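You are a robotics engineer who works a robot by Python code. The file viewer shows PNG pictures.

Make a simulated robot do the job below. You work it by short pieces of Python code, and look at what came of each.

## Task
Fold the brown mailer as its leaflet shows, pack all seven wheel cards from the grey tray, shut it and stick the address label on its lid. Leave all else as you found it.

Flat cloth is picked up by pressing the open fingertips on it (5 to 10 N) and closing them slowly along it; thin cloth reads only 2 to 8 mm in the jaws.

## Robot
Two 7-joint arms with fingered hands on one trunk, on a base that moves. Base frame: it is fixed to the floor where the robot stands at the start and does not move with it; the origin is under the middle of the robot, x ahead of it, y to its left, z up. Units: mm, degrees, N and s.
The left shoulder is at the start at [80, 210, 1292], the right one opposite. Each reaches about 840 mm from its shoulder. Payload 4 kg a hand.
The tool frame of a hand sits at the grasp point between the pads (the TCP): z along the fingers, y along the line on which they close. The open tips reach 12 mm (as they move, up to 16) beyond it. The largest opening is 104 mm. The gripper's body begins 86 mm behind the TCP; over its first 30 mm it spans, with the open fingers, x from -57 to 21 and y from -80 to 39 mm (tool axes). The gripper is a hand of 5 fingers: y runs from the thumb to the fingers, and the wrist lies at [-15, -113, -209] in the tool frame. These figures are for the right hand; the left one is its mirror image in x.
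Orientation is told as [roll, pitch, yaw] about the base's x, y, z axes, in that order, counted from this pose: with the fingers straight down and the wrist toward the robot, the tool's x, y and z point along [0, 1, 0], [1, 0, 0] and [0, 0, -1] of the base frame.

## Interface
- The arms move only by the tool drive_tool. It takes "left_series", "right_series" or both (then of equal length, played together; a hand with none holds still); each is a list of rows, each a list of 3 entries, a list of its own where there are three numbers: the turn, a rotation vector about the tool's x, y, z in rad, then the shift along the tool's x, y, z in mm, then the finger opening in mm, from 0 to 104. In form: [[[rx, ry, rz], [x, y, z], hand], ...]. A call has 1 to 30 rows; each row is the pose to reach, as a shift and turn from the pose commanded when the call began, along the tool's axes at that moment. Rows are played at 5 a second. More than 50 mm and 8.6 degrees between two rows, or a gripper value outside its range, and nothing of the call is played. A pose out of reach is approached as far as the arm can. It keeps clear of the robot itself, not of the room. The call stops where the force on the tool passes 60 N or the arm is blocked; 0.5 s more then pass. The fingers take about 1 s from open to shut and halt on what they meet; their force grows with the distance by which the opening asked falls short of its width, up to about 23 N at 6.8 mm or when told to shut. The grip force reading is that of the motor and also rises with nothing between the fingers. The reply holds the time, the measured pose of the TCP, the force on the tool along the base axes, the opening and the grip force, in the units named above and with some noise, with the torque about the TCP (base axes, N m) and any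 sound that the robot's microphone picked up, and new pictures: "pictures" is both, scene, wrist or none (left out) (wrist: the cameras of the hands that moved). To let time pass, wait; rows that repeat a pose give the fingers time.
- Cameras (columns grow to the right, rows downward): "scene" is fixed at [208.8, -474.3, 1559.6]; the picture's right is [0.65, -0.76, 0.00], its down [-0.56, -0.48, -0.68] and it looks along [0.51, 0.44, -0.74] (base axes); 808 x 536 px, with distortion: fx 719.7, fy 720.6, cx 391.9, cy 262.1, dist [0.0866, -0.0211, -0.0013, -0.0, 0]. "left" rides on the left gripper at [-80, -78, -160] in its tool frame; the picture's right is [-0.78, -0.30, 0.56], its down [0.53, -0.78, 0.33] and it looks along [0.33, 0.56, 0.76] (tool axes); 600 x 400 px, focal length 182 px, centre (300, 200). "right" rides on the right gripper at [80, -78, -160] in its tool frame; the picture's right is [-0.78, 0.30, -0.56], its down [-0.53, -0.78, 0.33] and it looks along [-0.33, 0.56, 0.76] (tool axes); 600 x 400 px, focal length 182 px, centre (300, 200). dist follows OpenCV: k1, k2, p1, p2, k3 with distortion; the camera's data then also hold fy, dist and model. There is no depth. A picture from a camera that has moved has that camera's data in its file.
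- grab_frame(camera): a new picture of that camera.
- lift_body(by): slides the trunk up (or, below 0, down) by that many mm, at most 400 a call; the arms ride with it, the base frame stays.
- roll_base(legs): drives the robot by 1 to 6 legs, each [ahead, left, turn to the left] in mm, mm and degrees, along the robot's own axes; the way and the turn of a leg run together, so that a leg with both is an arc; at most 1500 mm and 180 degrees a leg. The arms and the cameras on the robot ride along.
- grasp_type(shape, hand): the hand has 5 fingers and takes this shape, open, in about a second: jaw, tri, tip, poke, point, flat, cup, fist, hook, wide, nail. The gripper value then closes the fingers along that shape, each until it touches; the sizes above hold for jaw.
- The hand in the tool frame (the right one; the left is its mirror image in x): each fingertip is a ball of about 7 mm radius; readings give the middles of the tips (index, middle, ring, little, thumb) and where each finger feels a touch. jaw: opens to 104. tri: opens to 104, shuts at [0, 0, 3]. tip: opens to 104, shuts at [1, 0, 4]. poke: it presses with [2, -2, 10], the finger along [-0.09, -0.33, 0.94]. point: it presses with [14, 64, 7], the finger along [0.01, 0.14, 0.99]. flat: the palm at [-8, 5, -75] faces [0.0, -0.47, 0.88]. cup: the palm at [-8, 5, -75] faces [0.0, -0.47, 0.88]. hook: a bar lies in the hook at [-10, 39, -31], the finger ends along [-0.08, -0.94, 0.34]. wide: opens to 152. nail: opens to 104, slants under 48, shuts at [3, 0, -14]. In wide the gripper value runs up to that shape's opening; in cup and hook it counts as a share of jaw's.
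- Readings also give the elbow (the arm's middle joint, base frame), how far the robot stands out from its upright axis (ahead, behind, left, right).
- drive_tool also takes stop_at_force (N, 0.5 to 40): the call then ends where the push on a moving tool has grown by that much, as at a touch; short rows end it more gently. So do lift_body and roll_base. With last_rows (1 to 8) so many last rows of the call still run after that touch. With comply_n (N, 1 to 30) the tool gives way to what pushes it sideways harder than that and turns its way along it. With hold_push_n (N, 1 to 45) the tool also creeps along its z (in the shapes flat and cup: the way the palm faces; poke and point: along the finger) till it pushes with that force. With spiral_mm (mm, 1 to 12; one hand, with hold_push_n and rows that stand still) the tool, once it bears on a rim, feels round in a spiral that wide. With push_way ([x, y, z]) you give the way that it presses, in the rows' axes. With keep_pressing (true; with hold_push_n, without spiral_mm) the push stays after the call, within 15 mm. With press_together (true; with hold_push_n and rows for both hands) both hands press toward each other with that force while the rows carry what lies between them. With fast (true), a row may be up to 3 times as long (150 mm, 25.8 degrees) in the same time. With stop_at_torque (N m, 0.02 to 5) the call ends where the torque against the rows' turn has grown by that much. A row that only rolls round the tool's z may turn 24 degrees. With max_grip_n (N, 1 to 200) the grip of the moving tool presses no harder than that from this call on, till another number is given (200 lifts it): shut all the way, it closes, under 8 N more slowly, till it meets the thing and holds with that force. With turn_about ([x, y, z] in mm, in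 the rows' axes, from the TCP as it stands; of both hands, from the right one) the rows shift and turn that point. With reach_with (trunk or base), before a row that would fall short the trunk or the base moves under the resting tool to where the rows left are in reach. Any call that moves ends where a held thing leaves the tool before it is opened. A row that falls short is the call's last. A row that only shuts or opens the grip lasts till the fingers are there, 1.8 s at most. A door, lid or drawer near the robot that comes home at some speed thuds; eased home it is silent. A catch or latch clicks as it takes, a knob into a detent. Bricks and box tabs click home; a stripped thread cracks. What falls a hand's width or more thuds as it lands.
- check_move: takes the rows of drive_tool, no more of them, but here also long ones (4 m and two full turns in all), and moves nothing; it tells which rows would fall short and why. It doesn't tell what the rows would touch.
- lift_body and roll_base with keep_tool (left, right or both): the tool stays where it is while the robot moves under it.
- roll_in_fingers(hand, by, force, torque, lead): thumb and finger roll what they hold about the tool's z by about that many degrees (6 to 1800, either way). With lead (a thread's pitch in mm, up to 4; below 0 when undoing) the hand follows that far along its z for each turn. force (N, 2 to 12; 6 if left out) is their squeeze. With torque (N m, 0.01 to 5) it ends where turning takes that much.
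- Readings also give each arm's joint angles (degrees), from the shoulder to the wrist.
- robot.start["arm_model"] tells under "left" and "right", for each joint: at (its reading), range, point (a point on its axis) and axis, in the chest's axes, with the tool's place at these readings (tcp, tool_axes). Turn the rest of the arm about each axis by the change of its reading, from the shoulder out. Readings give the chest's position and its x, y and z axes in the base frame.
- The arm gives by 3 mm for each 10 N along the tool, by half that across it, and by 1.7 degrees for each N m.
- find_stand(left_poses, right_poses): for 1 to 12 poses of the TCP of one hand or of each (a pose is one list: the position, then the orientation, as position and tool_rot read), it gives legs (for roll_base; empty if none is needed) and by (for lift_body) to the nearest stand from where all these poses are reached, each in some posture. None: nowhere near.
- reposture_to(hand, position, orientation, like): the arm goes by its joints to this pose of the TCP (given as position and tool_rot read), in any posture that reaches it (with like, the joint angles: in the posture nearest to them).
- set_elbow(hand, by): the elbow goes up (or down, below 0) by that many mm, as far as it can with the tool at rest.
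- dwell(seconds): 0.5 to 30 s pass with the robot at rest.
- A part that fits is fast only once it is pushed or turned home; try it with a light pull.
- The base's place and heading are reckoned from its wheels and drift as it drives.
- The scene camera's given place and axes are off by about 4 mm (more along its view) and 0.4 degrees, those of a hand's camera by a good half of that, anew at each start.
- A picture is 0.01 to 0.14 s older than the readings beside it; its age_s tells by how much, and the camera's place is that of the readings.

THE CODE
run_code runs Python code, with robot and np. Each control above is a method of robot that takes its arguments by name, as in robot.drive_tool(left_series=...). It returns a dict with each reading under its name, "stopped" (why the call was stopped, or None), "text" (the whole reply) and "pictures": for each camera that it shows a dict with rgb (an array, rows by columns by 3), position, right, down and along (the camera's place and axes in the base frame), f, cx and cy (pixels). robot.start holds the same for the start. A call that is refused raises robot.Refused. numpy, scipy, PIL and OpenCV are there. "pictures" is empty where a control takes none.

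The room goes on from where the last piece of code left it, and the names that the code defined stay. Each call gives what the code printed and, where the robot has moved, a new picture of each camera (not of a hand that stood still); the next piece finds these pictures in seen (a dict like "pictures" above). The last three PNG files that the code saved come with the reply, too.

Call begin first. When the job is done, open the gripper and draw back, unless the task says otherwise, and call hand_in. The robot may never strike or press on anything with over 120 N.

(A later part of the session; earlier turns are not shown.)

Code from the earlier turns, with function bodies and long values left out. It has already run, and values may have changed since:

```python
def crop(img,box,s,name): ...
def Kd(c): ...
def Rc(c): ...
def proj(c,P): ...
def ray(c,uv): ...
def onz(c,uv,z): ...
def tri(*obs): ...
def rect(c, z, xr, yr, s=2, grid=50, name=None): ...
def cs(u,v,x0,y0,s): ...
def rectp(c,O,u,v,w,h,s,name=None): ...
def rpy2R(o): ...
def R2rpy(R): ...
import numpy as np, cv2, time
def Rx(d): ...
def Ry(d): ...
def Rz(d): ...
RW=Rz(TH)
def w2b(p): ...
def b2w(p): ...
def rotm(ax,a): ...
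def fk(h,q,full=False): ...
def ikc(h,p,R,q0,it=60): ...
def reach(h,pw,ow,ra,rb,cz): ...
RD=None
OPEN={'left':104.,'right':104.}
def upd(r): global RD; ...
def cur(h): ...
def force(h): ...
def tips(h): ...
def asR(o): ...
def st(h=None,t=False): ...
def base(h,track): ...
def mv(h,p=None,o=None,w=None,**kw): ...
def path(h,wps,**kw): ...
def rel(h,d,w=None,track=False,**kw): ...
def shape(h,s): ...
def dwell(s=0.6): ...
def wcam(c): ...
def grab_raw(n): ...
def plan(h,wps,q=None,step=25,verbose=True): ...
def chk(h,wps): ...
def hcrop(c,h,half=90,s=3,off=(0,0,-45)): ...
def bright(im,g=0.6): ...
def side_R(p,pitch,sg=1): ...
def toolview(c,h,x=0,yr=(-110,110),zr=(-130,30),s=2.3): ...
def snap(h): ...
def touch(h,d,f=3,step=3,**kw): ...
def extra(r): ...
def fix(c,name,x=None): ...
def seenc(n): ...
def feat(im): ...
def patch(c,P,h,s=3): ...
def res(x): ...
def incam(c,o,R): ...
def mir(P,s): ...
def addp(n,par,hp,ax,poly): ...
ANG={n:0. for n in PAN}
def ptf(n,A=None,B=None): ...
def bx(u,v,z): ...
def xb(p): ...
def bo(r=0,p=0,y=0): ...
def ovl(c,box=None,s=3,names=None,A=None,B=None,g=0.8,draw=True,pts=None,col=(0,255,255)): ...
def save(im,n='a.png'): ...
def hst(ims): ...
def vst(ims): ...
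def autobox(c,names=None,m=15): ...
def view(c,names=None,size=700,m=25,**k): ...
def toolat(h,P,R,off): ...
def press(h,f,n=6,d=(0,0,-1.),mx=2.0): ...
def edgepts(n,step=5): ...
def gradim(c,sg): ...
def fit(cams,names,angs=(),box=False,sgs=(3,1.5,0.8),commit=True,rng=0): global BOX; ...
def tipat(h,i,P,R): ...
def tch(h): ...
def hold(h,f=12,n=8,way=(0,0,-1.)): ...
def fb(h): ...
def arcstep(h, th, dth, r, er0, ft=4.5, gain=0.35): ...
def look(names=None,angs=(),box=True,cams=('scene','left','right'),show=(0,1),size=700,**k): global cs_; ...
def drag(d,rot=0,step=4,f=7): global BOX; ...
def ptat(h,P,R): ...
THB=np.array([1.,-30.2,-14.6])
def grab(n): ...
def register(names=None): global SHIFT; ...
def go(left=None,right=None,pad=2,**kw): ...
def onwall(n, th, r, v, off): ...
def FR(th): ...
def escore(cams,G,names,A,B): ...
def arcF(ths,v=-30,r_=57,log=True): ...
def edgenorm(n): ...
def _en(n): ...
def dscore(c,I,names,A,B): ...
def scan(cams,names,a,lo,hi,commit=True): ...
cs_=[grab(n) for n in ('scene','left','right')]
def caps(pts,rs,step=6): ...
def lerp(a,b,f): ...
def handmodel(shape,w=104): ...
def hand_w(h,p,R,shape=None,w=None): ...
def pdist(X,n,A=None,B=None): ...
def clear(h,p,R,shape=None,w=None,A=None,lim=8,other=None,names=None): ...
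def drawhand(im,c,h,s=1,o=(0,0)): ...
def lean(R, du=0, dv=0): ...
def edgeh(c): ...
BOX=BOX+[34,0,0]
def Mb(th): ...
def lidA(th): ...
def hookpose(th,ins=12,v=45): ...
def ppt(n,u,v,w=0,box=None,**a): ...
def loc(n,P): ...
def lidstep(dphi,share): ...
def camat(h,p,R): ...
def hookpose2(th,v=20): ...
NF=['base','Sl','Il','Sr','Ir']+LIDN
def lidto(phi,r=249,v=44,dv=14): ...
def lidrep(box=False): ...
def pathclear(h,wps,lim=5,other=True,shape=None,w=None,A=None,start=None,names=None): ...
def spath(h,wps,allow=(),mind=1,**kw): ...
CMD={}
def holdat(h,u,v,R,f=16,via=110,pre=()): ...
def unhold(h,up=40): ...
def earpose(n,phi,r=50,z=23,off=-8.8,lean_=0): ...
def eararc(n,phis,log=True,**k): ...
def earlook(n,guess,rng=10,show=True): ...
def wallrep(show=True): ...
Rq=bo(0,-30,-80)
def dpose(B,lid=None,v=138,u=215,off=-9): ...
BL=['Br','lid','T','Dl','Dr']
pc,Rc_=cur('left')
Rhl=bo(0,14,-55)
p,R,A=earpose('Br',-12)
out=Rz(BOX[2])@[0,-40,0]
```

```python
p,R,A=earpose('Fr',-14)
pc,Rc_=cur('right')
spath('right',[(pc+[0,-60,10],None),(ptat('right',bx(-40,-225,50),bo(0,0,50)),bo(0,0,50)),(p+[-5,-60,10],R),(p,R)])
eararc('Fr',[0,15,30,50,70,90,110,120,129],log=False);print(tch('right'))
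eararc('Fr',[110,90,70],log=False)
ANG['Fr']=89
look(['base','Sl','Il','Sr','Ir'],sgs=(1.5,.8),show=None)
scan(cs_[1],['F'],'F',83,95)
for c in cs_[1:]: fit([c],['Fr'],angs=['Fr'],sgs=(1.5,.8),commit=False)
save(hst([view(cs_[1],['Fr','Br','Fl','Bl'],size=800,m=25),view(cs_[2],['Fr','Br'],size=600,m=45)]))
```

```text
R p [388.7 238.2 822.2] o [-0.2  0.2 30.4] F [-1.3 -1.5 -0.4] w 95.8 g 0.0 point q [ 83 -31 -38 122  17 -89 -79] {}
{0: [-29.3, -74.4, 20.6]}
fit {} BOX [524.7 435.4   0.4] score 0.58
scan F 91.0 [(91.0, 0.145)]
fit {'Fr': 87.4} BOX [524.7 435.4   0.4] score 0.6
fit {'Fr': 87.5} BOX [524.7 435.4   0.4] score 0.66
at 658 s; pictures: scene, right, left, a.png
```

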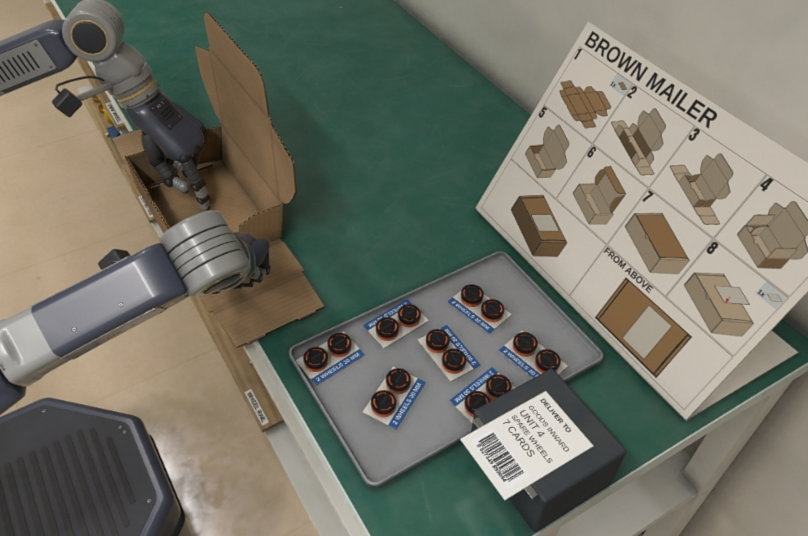

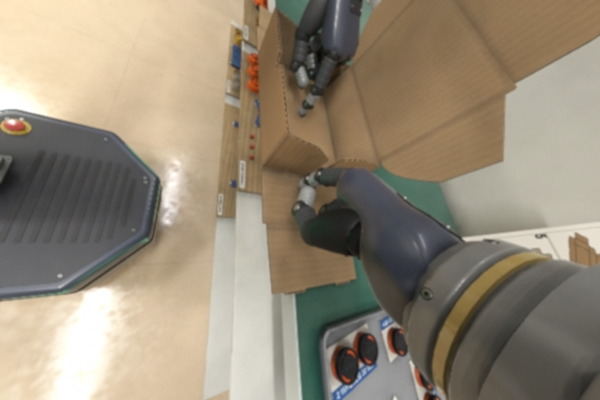

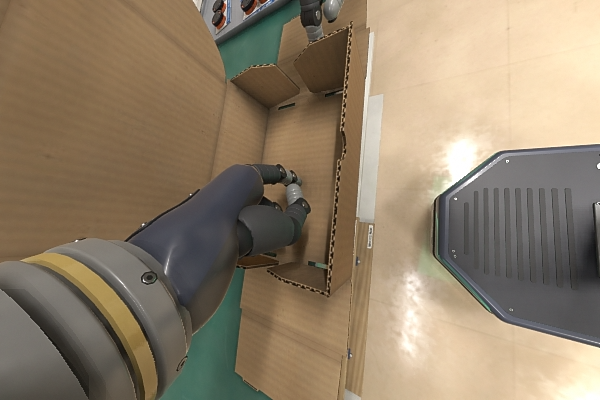

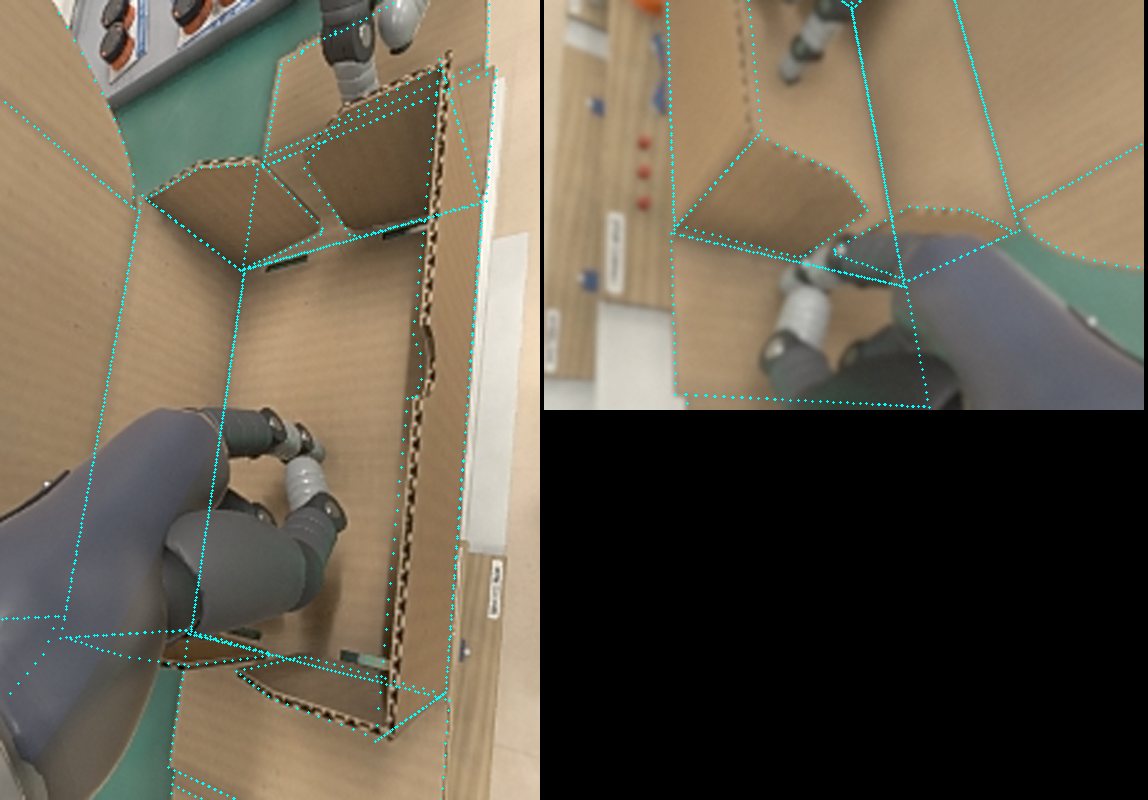

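```python
ANG.update(F=87.5,Fr=88)
pc,Rc_=cur('right')
spath('right',[(pc+[0,-60,15],None),(bx(-110,-240,90),bo(0,0,15))],quiet=True)
shape('right','nail');mv('right',w=46,pad=4,quiet=True)
def thb(h): return THB*([-1,1,1] if h=='left' else 1)
def sidepose(h,phi,r,u=-54,pitch=None):
    s=1 if h=='left' else -1
    R=bo(0,np.interp(phi,[0,30,90],[-25,-18,-10]) if pitch is None else pitch,-s*5)
    P=bx(u,s*(108.3+r*np.cos(np.radians(phi))),1.7+r*np.sin(np.radians(phi)))
    return toolat(h,P,R,thb(h)),R
p,R=sidepose('right',-5.8,129)
print(clear('right',p,R,lim=12))
for phi,A in ((30,dict(Sr=24,Rr=9,Ir=9)),(60,dict(Sr=53,Rr=10,Ir=10)),(92,dict(Sr=86,Rr=10,Ir=10))):
    q=sidepose('right',phi,127);print(phi,clear('right',*q,A=A,lim=12,other=True))
wps=[(p+[-32,0,50],R),(p+[-32,0,0],R)]
plan('right',wps+[(p,R),sidepose('right',45,127),sidepose('right',92,127)])
```

```text
{'index-Ir': 3, 'index-table': 6, 'middle-Ir': 8, 'middle-table': 11, 'thumb-Ir': 2, 'thumb-table': 7}
30 {'index-Ir': 4, 'middle-Ir': 3, 'thumb-Ir': -6}
60 {'index-Ir': -3, 'middle-Ir': 1, 'thumb-Ir': -6}
92 {'index-Ir': -5, 'middle-Ir': 10, 'thumb-Ir': -4}
  plan [474. 201. 838.] q [ 87. -35. -33. 114.  43. -62. -82.] err 0.1 0.1 elbow [125. 421. 996.] wrist [285. 167. 980.]
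  plan [474. 201. 788.] q [ 87. -34. -31. 104.  49. -58. -91.] err 0.0 0.0 elbow [126. 415. 991.] wrist [285. 167. 930.]
  plan [506. 201. 788.] q [ 90. -30. -39. 101.  46. -54. -86.] err 0.0 0.0 elbow [132. 399. 979.] wrist [317. 167. 930.]
  plan [505. 239. 886.] q [ 94. -38. -59. 120.  11. -65. -58.] err 0.1 0.1 elbow [142. 427. 999.] wrist [ 341.  208. 1056.]
  plan [504. 333. 919.] q [ 89. -55. -73. 122. -20. -60. -47.] err 0.1 0.1 elbow [ 120.  483. 1063.] wrist [ 358.  304. 1106.]
at 665 s; pictures: scene, right
```

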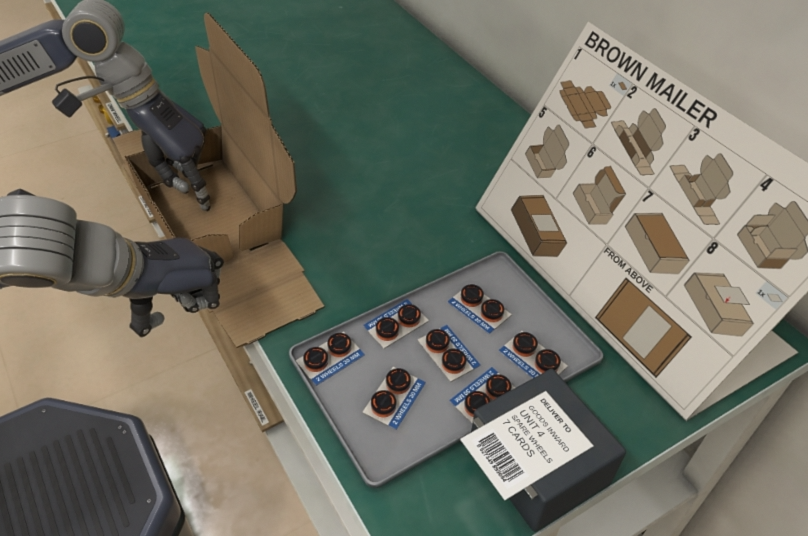

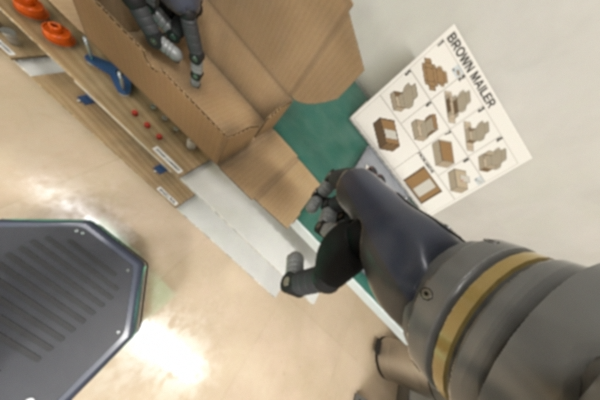

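```python
st('right');print(b2w(RD['right_elbow']))
mv('right',(420,130,960),bo(0,-15,0))
def repost(h,p,R,like):
    Rb=RW@asR(R)
    r=upd(robot.reposture_to(hand=h,position=w2b(p).tolist(),orientation=R2rpy(Rb).tolist(),like=[float(x) for x in like]));extra(r);CMD[h]=None;dwell();st(h);print(b2w(RD[h+'_elbow']))
r=upd(robot.set_elbow(hand='right',by=-60));extra(r);CMD['right']=None;st('right');print(b2w(RD['right_elbow']))
```

```text
R p [416.8 195.7 891.7] o [-0.1  0.2 15.4] F [-0.8 -0.6 -0.4] w 45.8 g 0.1 nail q [ 89 -18 -53 128  15 -95 -51] {}
[130.1 336.5 950.4]
R p [419.8 131.  960.9] o [  0.3 -14.8   0.6] F [-0.6  0.8  0.4] w 45.8 g 0.0 nail q [ 90 -12 -38 136  33 -92 -43] {}
  >> right hand out of reach, approached as far as the arm can: row 1
R p [419.9 131.  960.6] o [  0.2 -14.7   0.6] F [-0.2  0.5  0.2] w 45.8 g 0.1 nail q [ 90 -12 -38 136  33 -92 -43] {}
[132.8 311.  939.2]
at 667 s; pictures: scene, right, left
```

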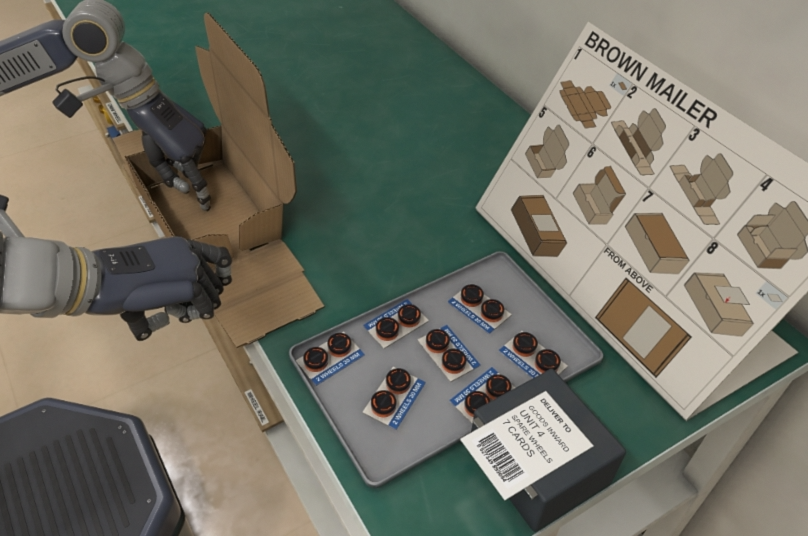

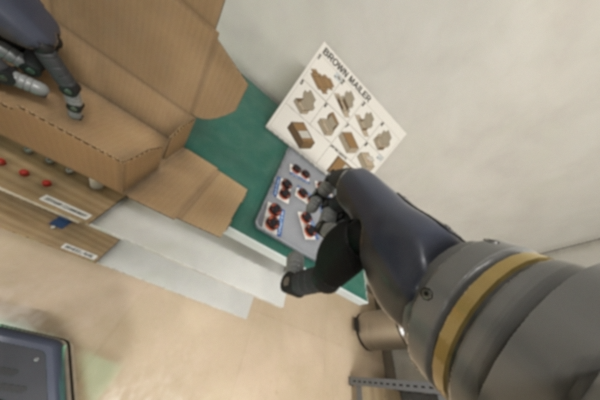

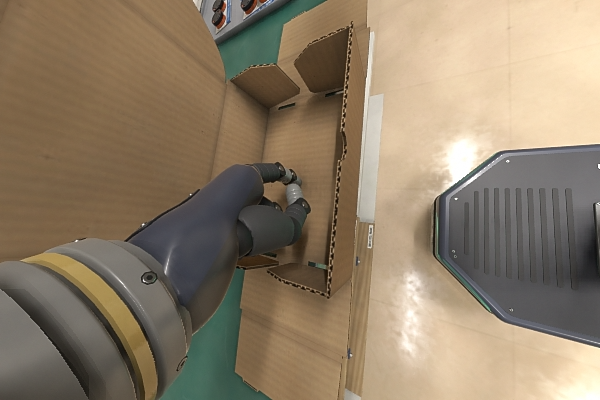

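```python
def chest(): return b2w(RD['chest position']),RW.T@np.array(RD['chest axes']).T
def neutral(h,p=None,R=None,q0=(0,0,0,115,0,-80,0),go_=True,maxdev=70):
    p=cur(h)[0] if p is None else np.array(p,float);R=cur(h)[1] if R is None else asR(R);cp,cR=chest()
    q,e=ikc(h,cR.T@(p-cp),cR.T@R,np.array(q0,float));qa=np.array(RD[h+'_joint angles'])
    P=np.array([cR@fk(h,qa+(q-qa)*f)[0]+cp for f in np.linspace(0,1,11)])
    dev=np.linalg.norm(P-np.linspace(P[0],P[-1],11),axis=1).max();print('q',q.round(),e,'dev',dev,P.min(0),P.max(0))
    if go_ and e<1 and dev<maxdev: repost(h,p,R,q)
neutral('right',go_=True,maxdev=110)
```

```text
q [ 20.  -9.  25. 135.  37. -85. -33.] 0.024068416858811184 dev 12.472736652104741 [411.  131.  951.2] [419.9 135.3 960.6]
R p [419.  131.5 960.6] o [  0.2 -14.6   0.5] F [-0.2  0.6  0.5] w 45.8 g 0.2 nail q [ 22 -10  24 136  37 -85 -33] {}
[ 88.3 265.4 937. ]
at 670 s; pictures: scene, left
```

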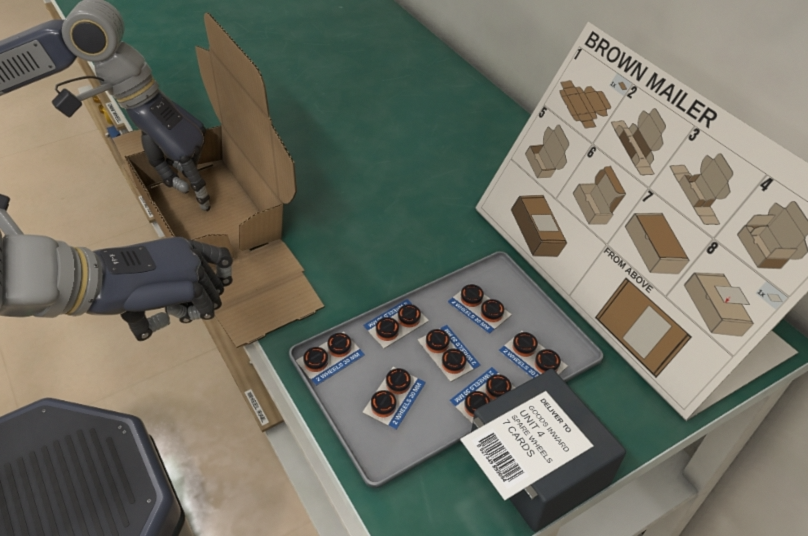

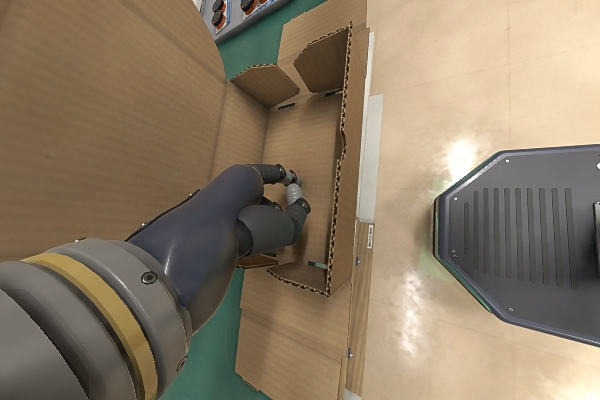

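```python
def sidepose(h,phi,r,u=-54):
    s=1 if h=='left' else -1
    R=bo(0,np.interp(phi,[0,60,95],[-26,-24,-15]),s*np.interp(phi,[0,50,95],[12,12,0]))
    P=bx(u,s*(108.3+r*np.cos(np.radians(phi))),1.7+r*np.sin(np.radians(phi)))
    return toolat(h,P,R,thb(h)),R
def sidestep(h,dphi,share=(1,0),ins=12):
    k=h[0];s=1 if h=='left' else -1
    p,R=cur(h);Pt=p+R@thb(h);X=xb(Pt);lu=loc('I'+k,Pt)
    d=np.array([s*X[1]-108.3,X[2]-1.7]);r=np.linalg.norm(d);phi=np.degrees(np.arctan2(d[1],d[0]))+dphi
    r+=np.clip(250.5-s*lu[1]-ins,-3,3)-share[1]*dphi*.12
    ANG['S'+k]+=dphi*share[0];ANG['R'+k]+=dphi*share[1]/2;ANG['I'+k]+=dphi*share[1]/2
    mv(h,*sidepose(h,phi,r),step=5,ang=3,quiet=True,pad=3)
    a0=(ANG['R'+k],ANG['I'+k])
    look(['S'+k,'I'+k],angs=['S'+k,'I'+k],box=False,sgs=(3,1.5,1),show=None)
    m=(ANG['R'+k]+ANG['I'+k])/2;ANG['R'+k]=ANG['I'+k]=m
    p,R=cur(h);print('  phi %.0f r %.0f ridge %.0f'%(phi,r,2*m),'thumb in I',loc('I'+k,p+R@thb(h)),'F',fb(h),{i:loc('I'+k,bx(*x)).round() for i,x in tch(h).items()})
p,R=sidepose('right',-5.8,129);d=R[:,1]*[1,1,0];d/=np.linalg.norm(d)
spath('right',[(p-32*d+[0,0,60],R),(p-32*d,R)])
mv('right',p,R,step=4,stop_at_force=3);print(tch('right'),[xb(t) for t in tips('right')[[0,4]]])
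sidestep('right',10,(0.5,0.3))
for i in range(3): sidestep('right',9,(0.75,0.5))
save(hst([view(cs_[0],['Sr','Ir','Fr','Br'],size=600),view(cs_[2],['Sr','Ir','Fr','Br'],size=600),view(cs_[1],['Sr','Ir','Fr','Br'],size=500)]))
```

```text
near {'index-Ir': 4}
R p [474.5 197.3 788.5] o [ -0.2 -25.9 -11.1] F [0.2 0.6 0.4] w 45.9 g 0.0 nail q [ 24 -29  -9 105   8 -13 -13] {}
R p [505.2 190.4 788.9] o [  0.1 -26.1 -11.7] F [-0.3  0.1  0.1] w 45.9 g 0.0 nail q [ 27 -23 -12 102   6 -17 -12] {}
{} [array([  -1. , -248.5,   13.8]), array([ -55. , -237.6,  -11.2])]
fit {'Sr': 6.5, 'Ir': 1.1} BOX [524.7 435.4   0.4] score 0.6
  phi 4 r 130 ridge 3 thumb in I [ -54.  -238.8   -8.3] F [-0.4 -0.1  0.4] {4: array([ -55., -239.,   -1.])}
fit {'Sr': 12.9, 'Ir': 6.3} BOX [524.7 435.4   0.4] score 0.55
  phi 13 r 130 ridge 10 thumb in I [ -53.4 -238.7   -8.9] F [-0.  -1.2 -1.4] {4: array([ -53., -238.,   -2.])}
fit {'Sr': 21.3, 'Ir': 4.5} BOX [524.7 435.4   0.4] score 0.57
  phi 22 r 130 ridge 12 thumb in I [ -54.2 -236.6  -10.7] F [ 0.1 -0.8 -1.2] {4: array([ -57., -236.,   -4.])}
fit {'Sr': 28.9, 'Ir': 5.2} BOX [524.7 435.4   0.4] score 0.58
  phi 31 r 131 ridge 13 thumb in I [ -53.  -238.7   -7.1] F [-0.7 -0.5 -1. ] {4: array([ -57., -238.,   -0.])}
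at 682 s; pictures: scene, right, left, a.png
```

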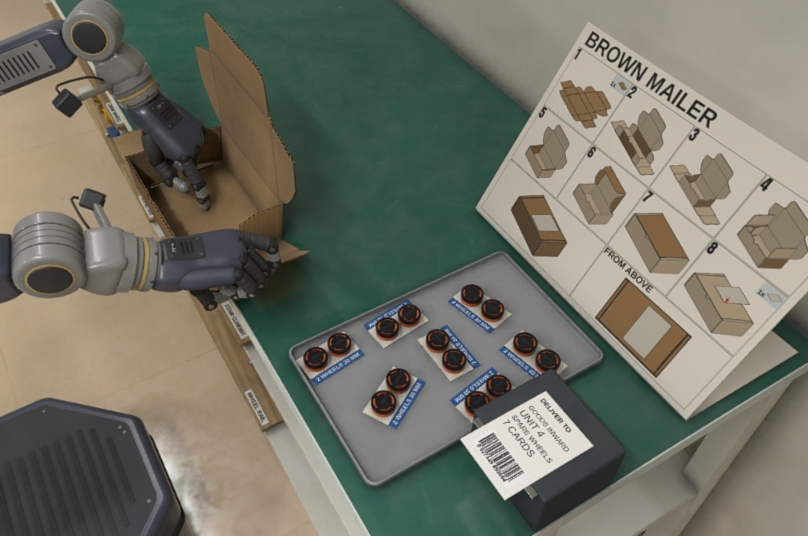

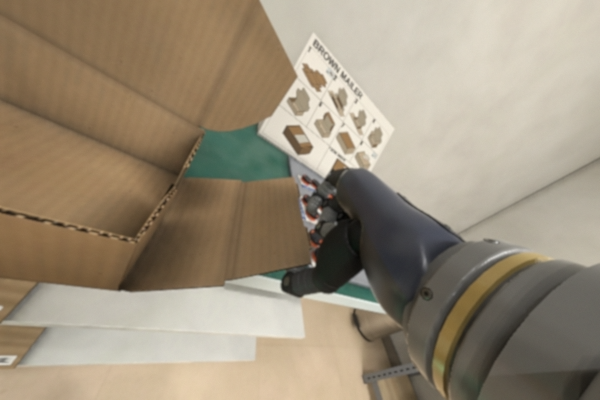

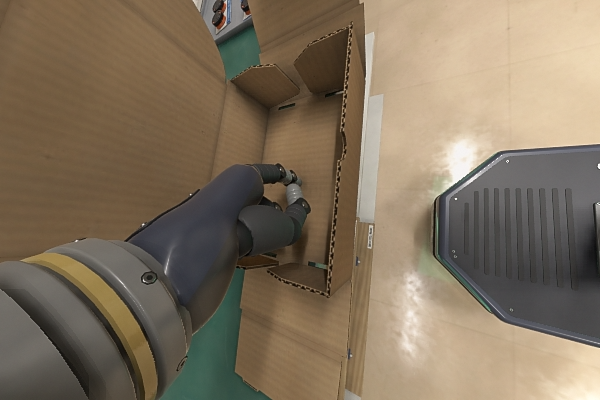

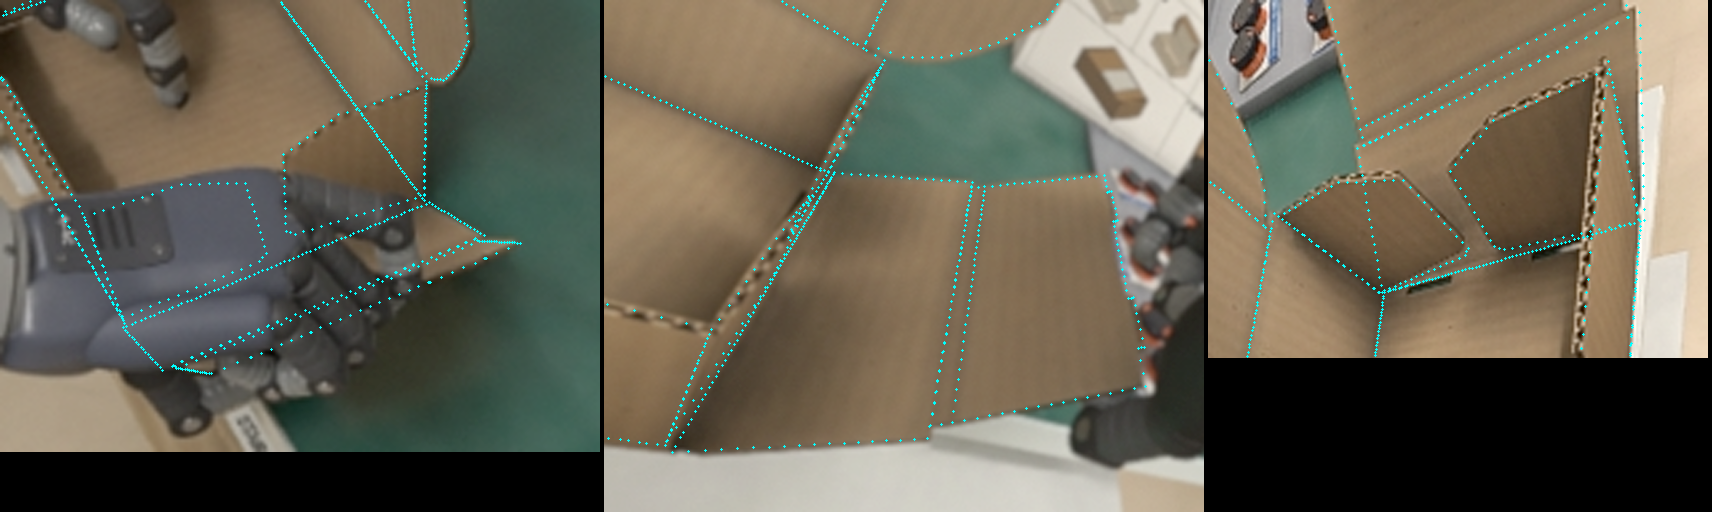

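```python
for i in range(6): sidestep('right',10,(1,0))
save(hst([view(cs_[0],['Sr','Ir','Fr','Br'],size=600),view(cs_[2],['Sr','Ir','Fr','Br'],size=600),view(cs_[1],['Sr','Ir','Fr','Br'],size=500)]))
```

```text
fit {'Sr': 41.1, 'Ir': 5.6} BOX [524.7 435.4   0.4] score 0.57
  phi 42 r 130 ridge 12 thumb in I [ -54.7 -237.5  -12.9] F [ 1.1 -1.  -1.2] {4: array([ -62., -237.,   -5.])}
fit {'Sr': 49.5, 'Ir': 7.7} BOX [524.7 435.4   0.4] score 0.58
  phi 51 r 132 ridge 14 thumb in I [ -53.9 -238.8  -10.8] F [-0.3 -1.   0.2] {4: array([ -61., -237.,   -3.])}
fit {'Sr': 59.5, 'Ir': 7.9} BOX [524.7 435.4   0.4] score 0.58
  phi 61 r 131 ridge 15 thumb in I [ -53.9 -238.7  -10.5] F [-0.4 -1.  -0.4] {4: array([ -62., -237.,   -4.])}
fit {'Sr': 70.1, 'Ir': 5.4} BOX [524.7 435.4   0.4] score 0.59
  phi 72 r 131 ridge 13 thumb in I [ -53.2 -238.4  -10.9] F [ 0.1 -1.6 -0.7] {4: array([ -59., -238.,   -3.])}
fit {'Sr': 80.3, 'Ir': 5.9} BOX [524.7 435.4   0.4] score 0.58
  phi 81 r 131 ridge 12 thumb in I [ -55.  -237.8   -9.8] F [-0.9 -0.3  0.5] {4: array([ -59., -237.,   -2.])}
fit {'Sr': 90.2, 'Ir': 5.1} BOX [524.7 435.4   0.4] score 0.58
  phi 91 r 131 ridge 11 thumb in I [ -52.6 -239.3   -9.9] F [ 0.5 -0.7  0.2] {4: array([ -54., -238.,   -2.])}
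at 693 s; pictures: scene, right, left, a.png
```

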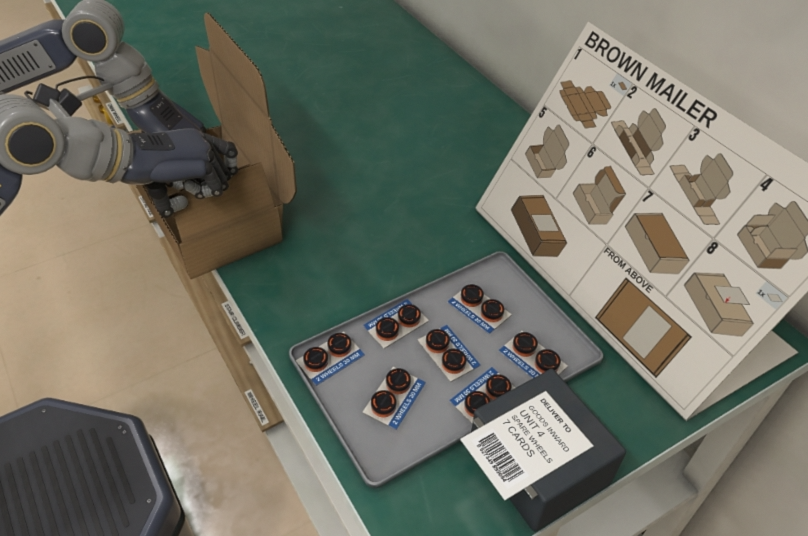

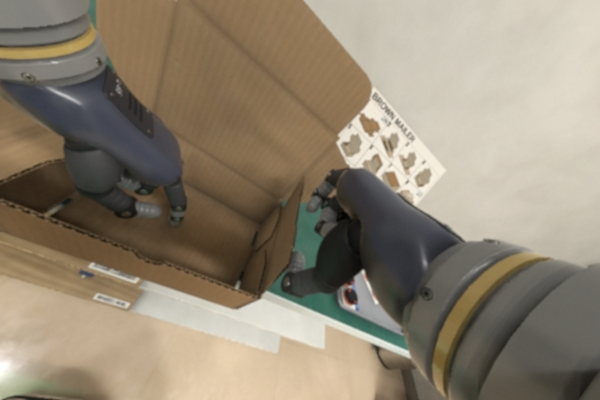

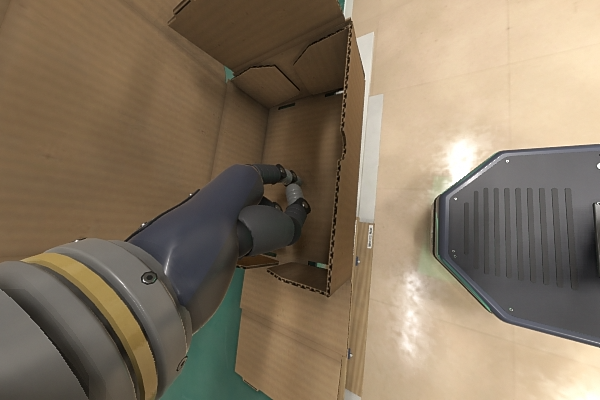

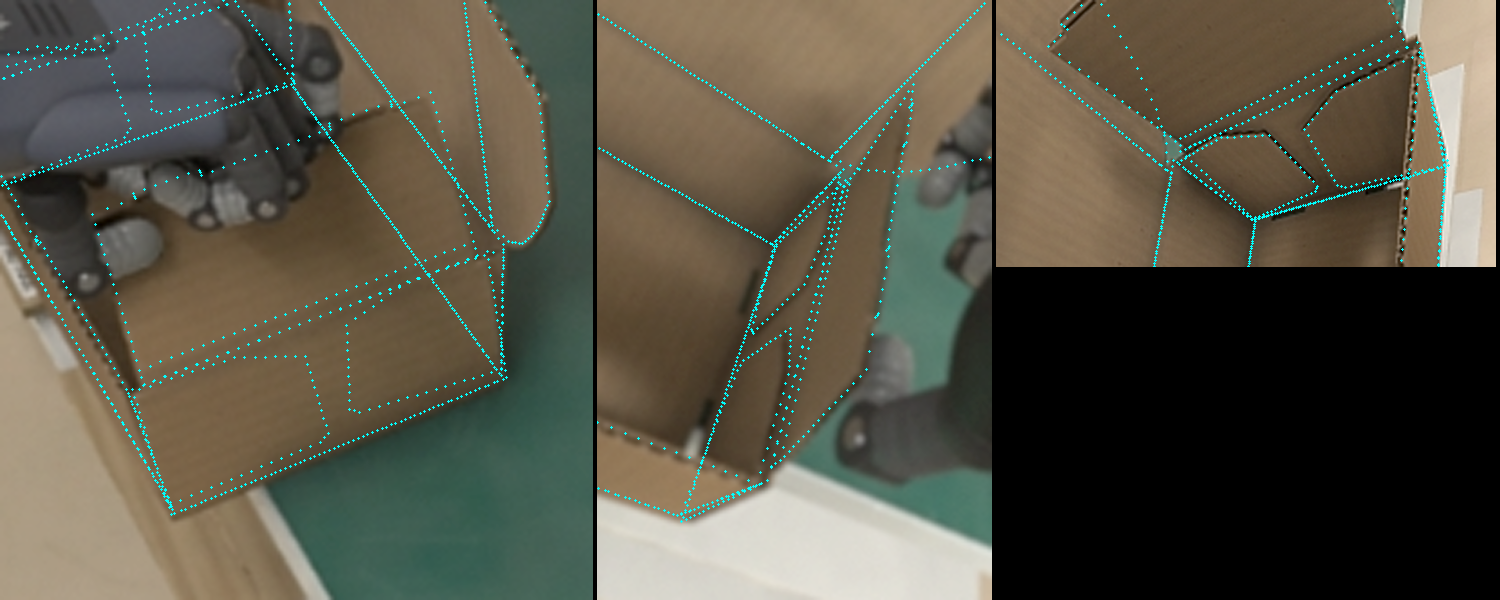

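```python
path('right',[sidepose('right',f,131) for f in (80,70,60,50,42)],step=6,quiet=True)
ANG.update(Sr=60,Rr=1,Ir=1)
look(['Sr','Ir'],angs=['Sr','Ir'],box=False,sgs=(4,2,1),rng=6,show=None)
ANG['Rr']=ANG['Ir']=(ANG['Rr']+ANG['Ir'])/2
p,R=cur('right')
spath('right',[(p+[-20,-40,0],R),(p+[-30,-70,60],R)],quiet=True,mind=0)
shape('right','jaw')
UC=-14
def rollA(h,S,psi): k=h[0];return {'S'+k:S,'R'+k:(psi-S)/2,'I'+k:(psi-S)/2}
def rollpose(h,S,psi,rf=52,gap=0,tgap=0,Sth=90):
    k=h[0];s=1 if h=='left' else -1;A=rollA(h,S,psi)
    Pf=xb(ppt('I'+k,UC,s*(184.5+rf),-8.8-gap,**A))
    zt=np.interp(psi,[170,225,270],[50,36,24])
    Pt=xb(ppt('S'+k,UC,s*(108.3+zt-1.7),-10.2-tgap,**{'S'+k:Sth}))
    f=np.array([-s*Pf[1],Pf[2]]);t=np.array([-s*Pt[1],Pt[2]])   # (inward, up)
    if psi<175:
        a=np.radians(np.interp(psi,[60,175],[35,28]));t=f-76*np.array([np.cos(a),np.sin(a)])
    d=f-t;D=np.linalg.norm(d);pit=-np.degrees(np.arctan2(d[1],d[0]));c=(f+t)/2
    R=bo(0,pit,-s*90)
    return bx(UC,-s*c[0],c[1])-R@[0,0,3.],R,float(np.clip((D-15)/0.99,0,104)),A
SEQ=[(60,62),(75,85),(90,103),(90,130),(90,155),(90,180),(90,200),(90,220),(90,240),(90,255),(90,270)]
for S,psi in SEQ:
    p,R,w,A=rollpose('right',S,psi);print(S,psi,xb(p),R2rpy(R)[1].round(),round(w),clear('right',p,R,'jaw',w,A,lim=6,other=True),clear('left',*cur('left'),A=A,lim=15,names=['Ir']))
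plan('right',[rollpose('right',*x)[:2] for x in SEQ[::2]])
```

```text
fit {'Sr': 56.9, 'Ir': 2.1} BOX [524.7 435.4   0.4] score 0.53
60 62 [ -14.  -211.4   90.3] -35.0 62 {'index-Ir': -5, 'middle-Ir': -5, 'ring-Ir': -4, 'little-Ir': 5} {'index-table': 2}
75 85 [ -14.  -174.1  108. ] -33.0 62 {'index-Ir': 0, 'middle-Ir': 0, 'ring-Ir': 2} {'index-table': 2}
90 103 [ -14.  -138.1  112.7] -32.0 62 {'index-Ir': 0, 'middle-Ir': 0, 'ring-Ir': 2} {'index-table': 2}
90 130 [ -14.  -113.4  106.1] -31.0 62 {'index-Ir': 0, 'middle-Ir': 0, 'ring-Ir': 3} {'index-table': 2}
90 155 [-14.  -95.8  90.8] -29.0 62 {'index-Ir': 0, 'middle-Ir': 0, 'ring-Ir': 3} {'index-table': 2}
90 180 [-14.  -86.4  68.7] -29.0 62 {'index-Ir': 0, 'middle-Ir': 0, 'ring-Ir': 2, 'thumb-Fr': 1, 'thumb-Sr': 1} {'index-table': 2}
90 200 [-14.  -85.6  56.7] -19.0 57 {'index-Ir': 0, 'middle-Ir': 0, 'ring-Ir': 2, 'thumb-Fr': 1, 'thumb-Sr': 1} {'index-table': 2}
90 220 [-14.  -88.   45.2] -9.0 48 {'index-Ir': 0, 'middle-Ir': 0, 'ring-Ir': 2, 'thumb-Fr': 1, 'thumb-Sr': 1, 'thumb-Rr': 5} {'index-table': 2}
90 240 [-14.  -93.2  35. ] -0.0 36 {'index-Ir': 0, 'middle-Ir': 0, 'ring-Ir': 1, 'thumb-Fr': 1, 'thumb-Sr': 1, 'thumb-Rr': 3} {'index-table': 2}
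90 255 [-14.  -98.6  28.9] 6.0 25 {'index-Ir': 0, 'middle-Ir': 0, 'ring-Ir': 1, 'little-Ir': 6, 'thumb-Fr': 0, 'thumb-Sr': 0, 'thumb-Rr': 2} {'index-table': 2}
90 270 [ -14.  -104.9   24.4] 11.0 12 {'index-Ir': 0, 'middle-Ir': 0, 'ring-Br': 5, 'ring-Ir': 0, 'little-Ir': 3, 'thumb-Fr': 0, 'thumb-Sr': -1, 'thumb-Rr': 1} {'index-table': 2}
  plan [512. 224. 890.] q [  41.   33.  -19.   59.   81. -114.  -97.] err 0.2 0.1 elbow [255. 132. 970.] wrist [529.  11. 997.]
  plan [512. 297. 913.] q [  35.   28.  -21.   74.   81. -107.  -86.] err 0.0 0.0 elbow [245. 158. 957.] wrist [ 528.   90. 1029.]
  plan [511. 340. 891.] q [  30.   25.  -23.   76.   77. -101.  -85.] err 0.0 0.0 elbow [237. 172. 951.] wrist [ 528.  139. 1018.]
  plan [511. 350. 857.] q [ 28.  24. -27.  78.  67. -96. -83.] err 0.0 0.0 elbow [235. 176. 949.] wrist [ 528.  175. 1018.]
  plan [511. 342. 835.] q [ 25.  26. -34.  82.  51. -96. -74.] err 0.0 0.0 elbow [246. 175. 953.] wrist [ 527.  229. 1044.]
  plan [512. 330. 824.] q [ 23.  27. -38.  83.  42. -97. -70.] err 0.0 0.0 elbow [255. 175. 957.] wrist [ 527.  260. 1052.]
at 700 s; pictures: scene, right
```

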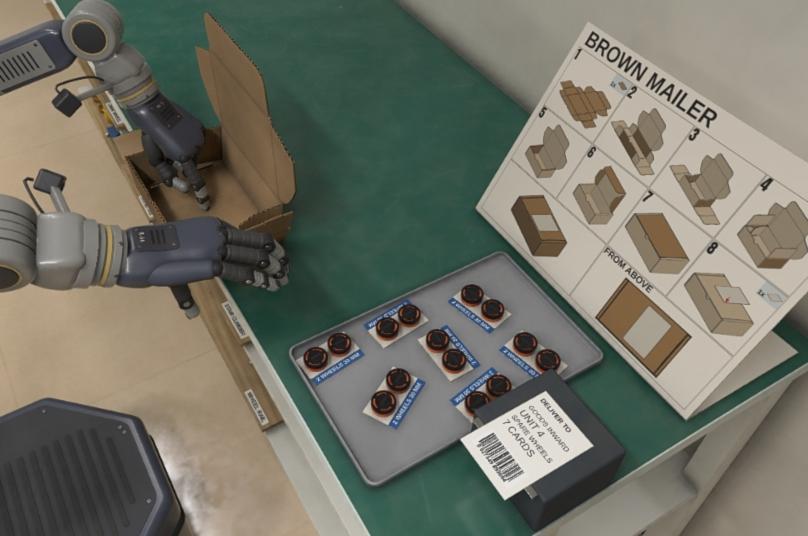

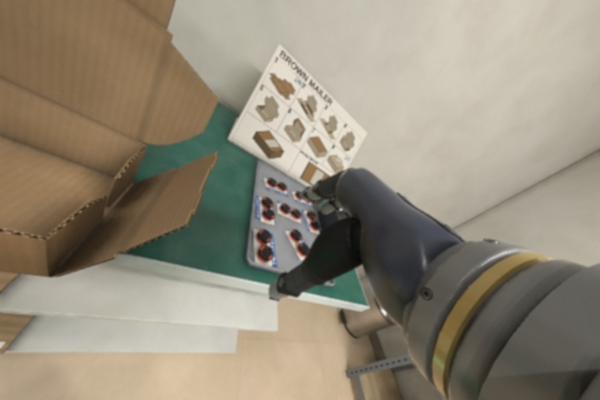

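```python
p,R,w,A=rollpose('right',57,60,gap=16)
R1=bo(0,-20,45);R2=bo(0,-28,90)
mv('right',w=62,pad=3,quiet=True)
spath('right',[(bx(-50,-290,130),R1),(bx(-14,-275,110),R2),(p+[0,-15,0],R2),(p,R)])
def rollgo(h,seq,log=True,fmax=12,**k):
    for S,psi in seq:
        p,R,w,A=rollpose(h,S,psi,**k)
        if abs(w-OPEN[h])<3.01: w=OPEN[h]
        r=mv(h,p,R,w,step=4,ang=3,track=True,pad=3,quiet=True);ANG.update(A)
        if log: print(S,psi,'w',round(w),RD[h+'_gripper_width'],'g',RD[h+'_finger_force'],'F',fb(h),tch(h))
        if np.linalg.norm(force(h))>fmax or r['stopped']: print('STOP');return False
    return True
rollgo('right',[(60,64),(70,79),(80,91),(90,103),(90,116),(90,130)])
def rollrep(h,fit_=True):
    k=h[0]
    look(['S'+k,'I'+k],angs=['S'+k,'R'+k,'I'+k] if fit_ else [],box=False,sgs=(2,1),show=None)
    N=['S'+k,'I'+k,'F'+k,'B'+k];o=1 if h=='right' else 2
    save(hst([view(cs_[0],N,size=560),view(cs_[3-o],N,size=560),view(cs_[o],N,size=560)]))
rollrep('right')
```

```text
R p [515.2 203.8 877.5] o [  0.1 -35.   90.3] F [-0.9 -0.2 -1.1] w 62.4 g 0.0 jaw q [  52   38  -38   54   92 -109 -100] {}
60 64 w 62 62.4 g 0.0 F [-0.2  0.3  0.5] {}
70 79 w 62 63.8 g 0.0 F [ 0.6 -0.2  0.6] {1: [-0.7, -140.5, 138.4]}
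80 91 w 62 63.6 g 0.2 F [ 1.8 -0.7 -0.1] {1: [-1.1, -118.9, 141.9]}
90 103 w 62 63.9 g 0.2 F [-0.5 -1.1  1.2] {0: [-22.0, -97.5, 124.9]}
90 116 w 62 63.5 g 0.0 F [ 0.2 -1.3 -0.5] {0: [-22.6, -85.5, 122.3]}
90 130 w 62 64.0 g 0.0 F [ 0.6 -0.8  1.6] {0: [-20.8, -71.9, 116.8]}
fit {'Sr': 90.9, 'Rr': 19.8, 'Ir': 19.9} BOX [524.7 435.4   0.4] score 0.59
at 720 s; pictures: scene, right, left, a.png
```

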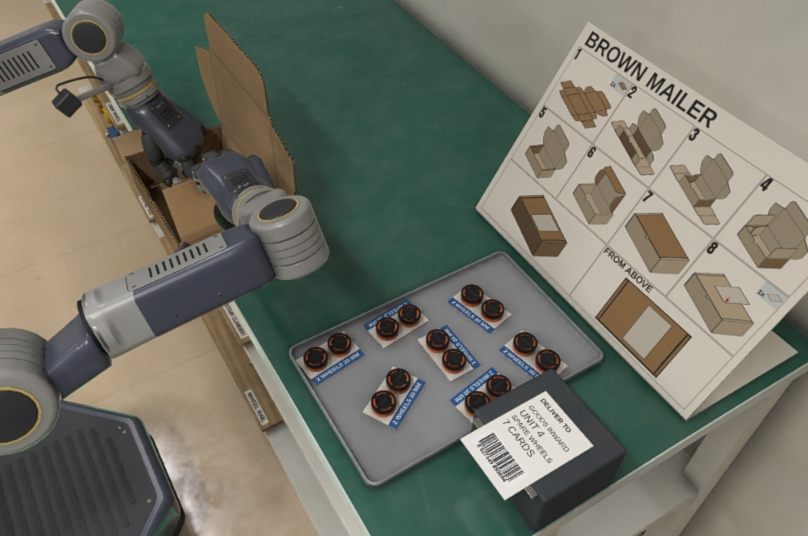

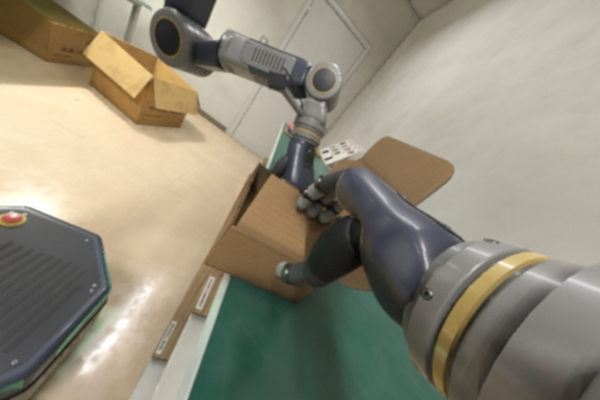

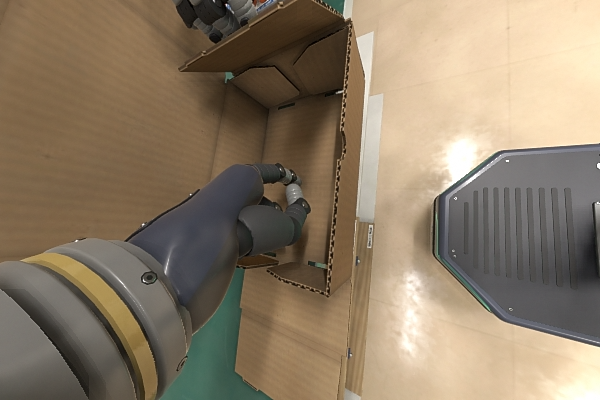

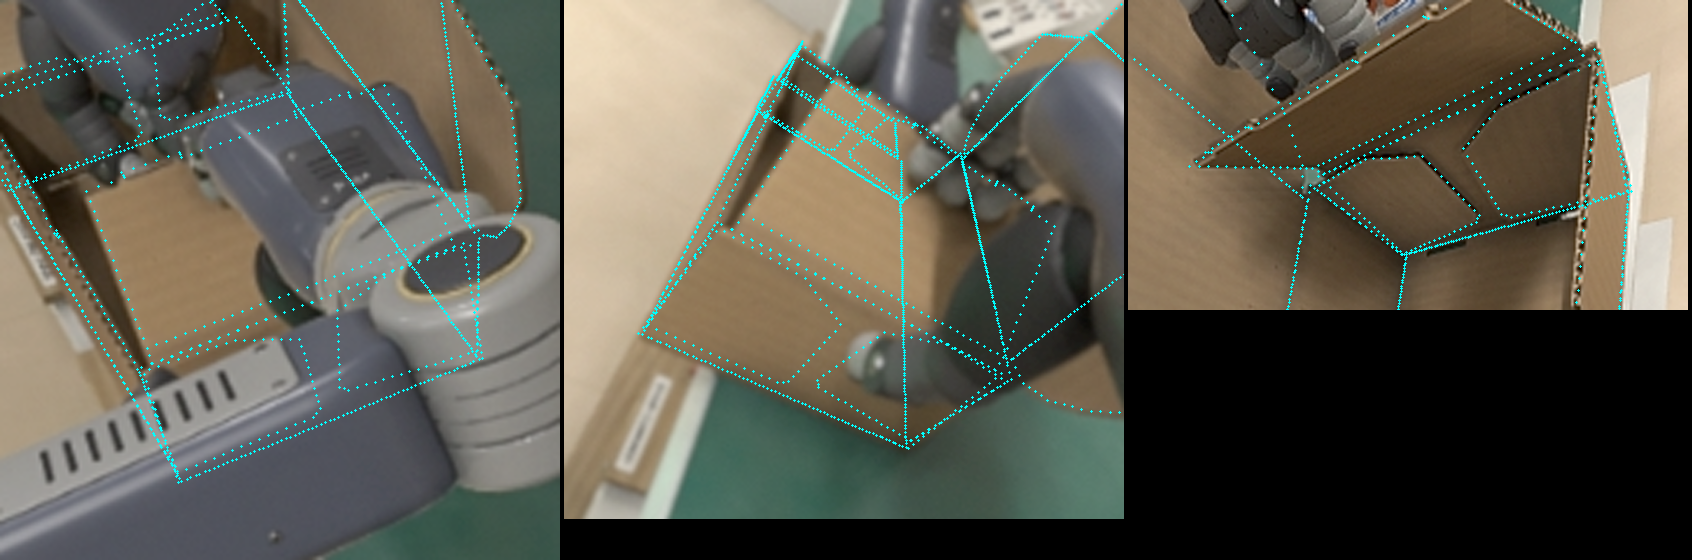

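```python
rollgo('right',[(90,143),(90,156),(90,168),(90,180),(90,190),(90,200),(90,212)])
rollrep('right')
```

```text
90 143 w 62 64.0 g 0.0 F [-0.4 -1.8  0.9] {0: [-23.3, -61.7, 109.4]}
90 156 w 62 64.1 g 0.1 F [-0.4 -2.5  0.8] {1: [-4.3, -57.4, 98.3]}
90 168 w 62 64.6 g 0.0 F [ 1.  -1.5  1.4] {1: [-5.1, -51.5, 89.1]}
90 180 w 62 56.6 g 2.6 F [-0.7 -2.3  0.3] {0: [-16.0, -56.1, 76.1], 1: [2.4, -51.8, 76.0], 4: [-11.0, -111.4, 49.3]}
90 190 w 62 56.6 g 0.8 F [ 0.8 -0.1  2.6] {1: [2.3, -50.7, 67.9], 4: [-12.0, -113.0, 46.1]}
90 200 w 57 57.4 g 0.0 F [-0.7  0.3  1.5] {1: [-0.6, -48.9, 55.9]}
90 212 w 52 46.4 g 1.0 F [-0.9 -1.5  2.5] {0: [-18.1, -59.6, 47.8], 1: [1.2, -56.9, 46.4], 2: [15.1, -63.5, 51.0], 4: [-12.7, -110.9, 40.0]}
fit {'Sr': 90.1, 'Rr': 62.4, 'Ir': 59.2} BOX [524.7 435.4   0.4] score 0.5
at 730 s; pictures: scene, right, left, a.png
```

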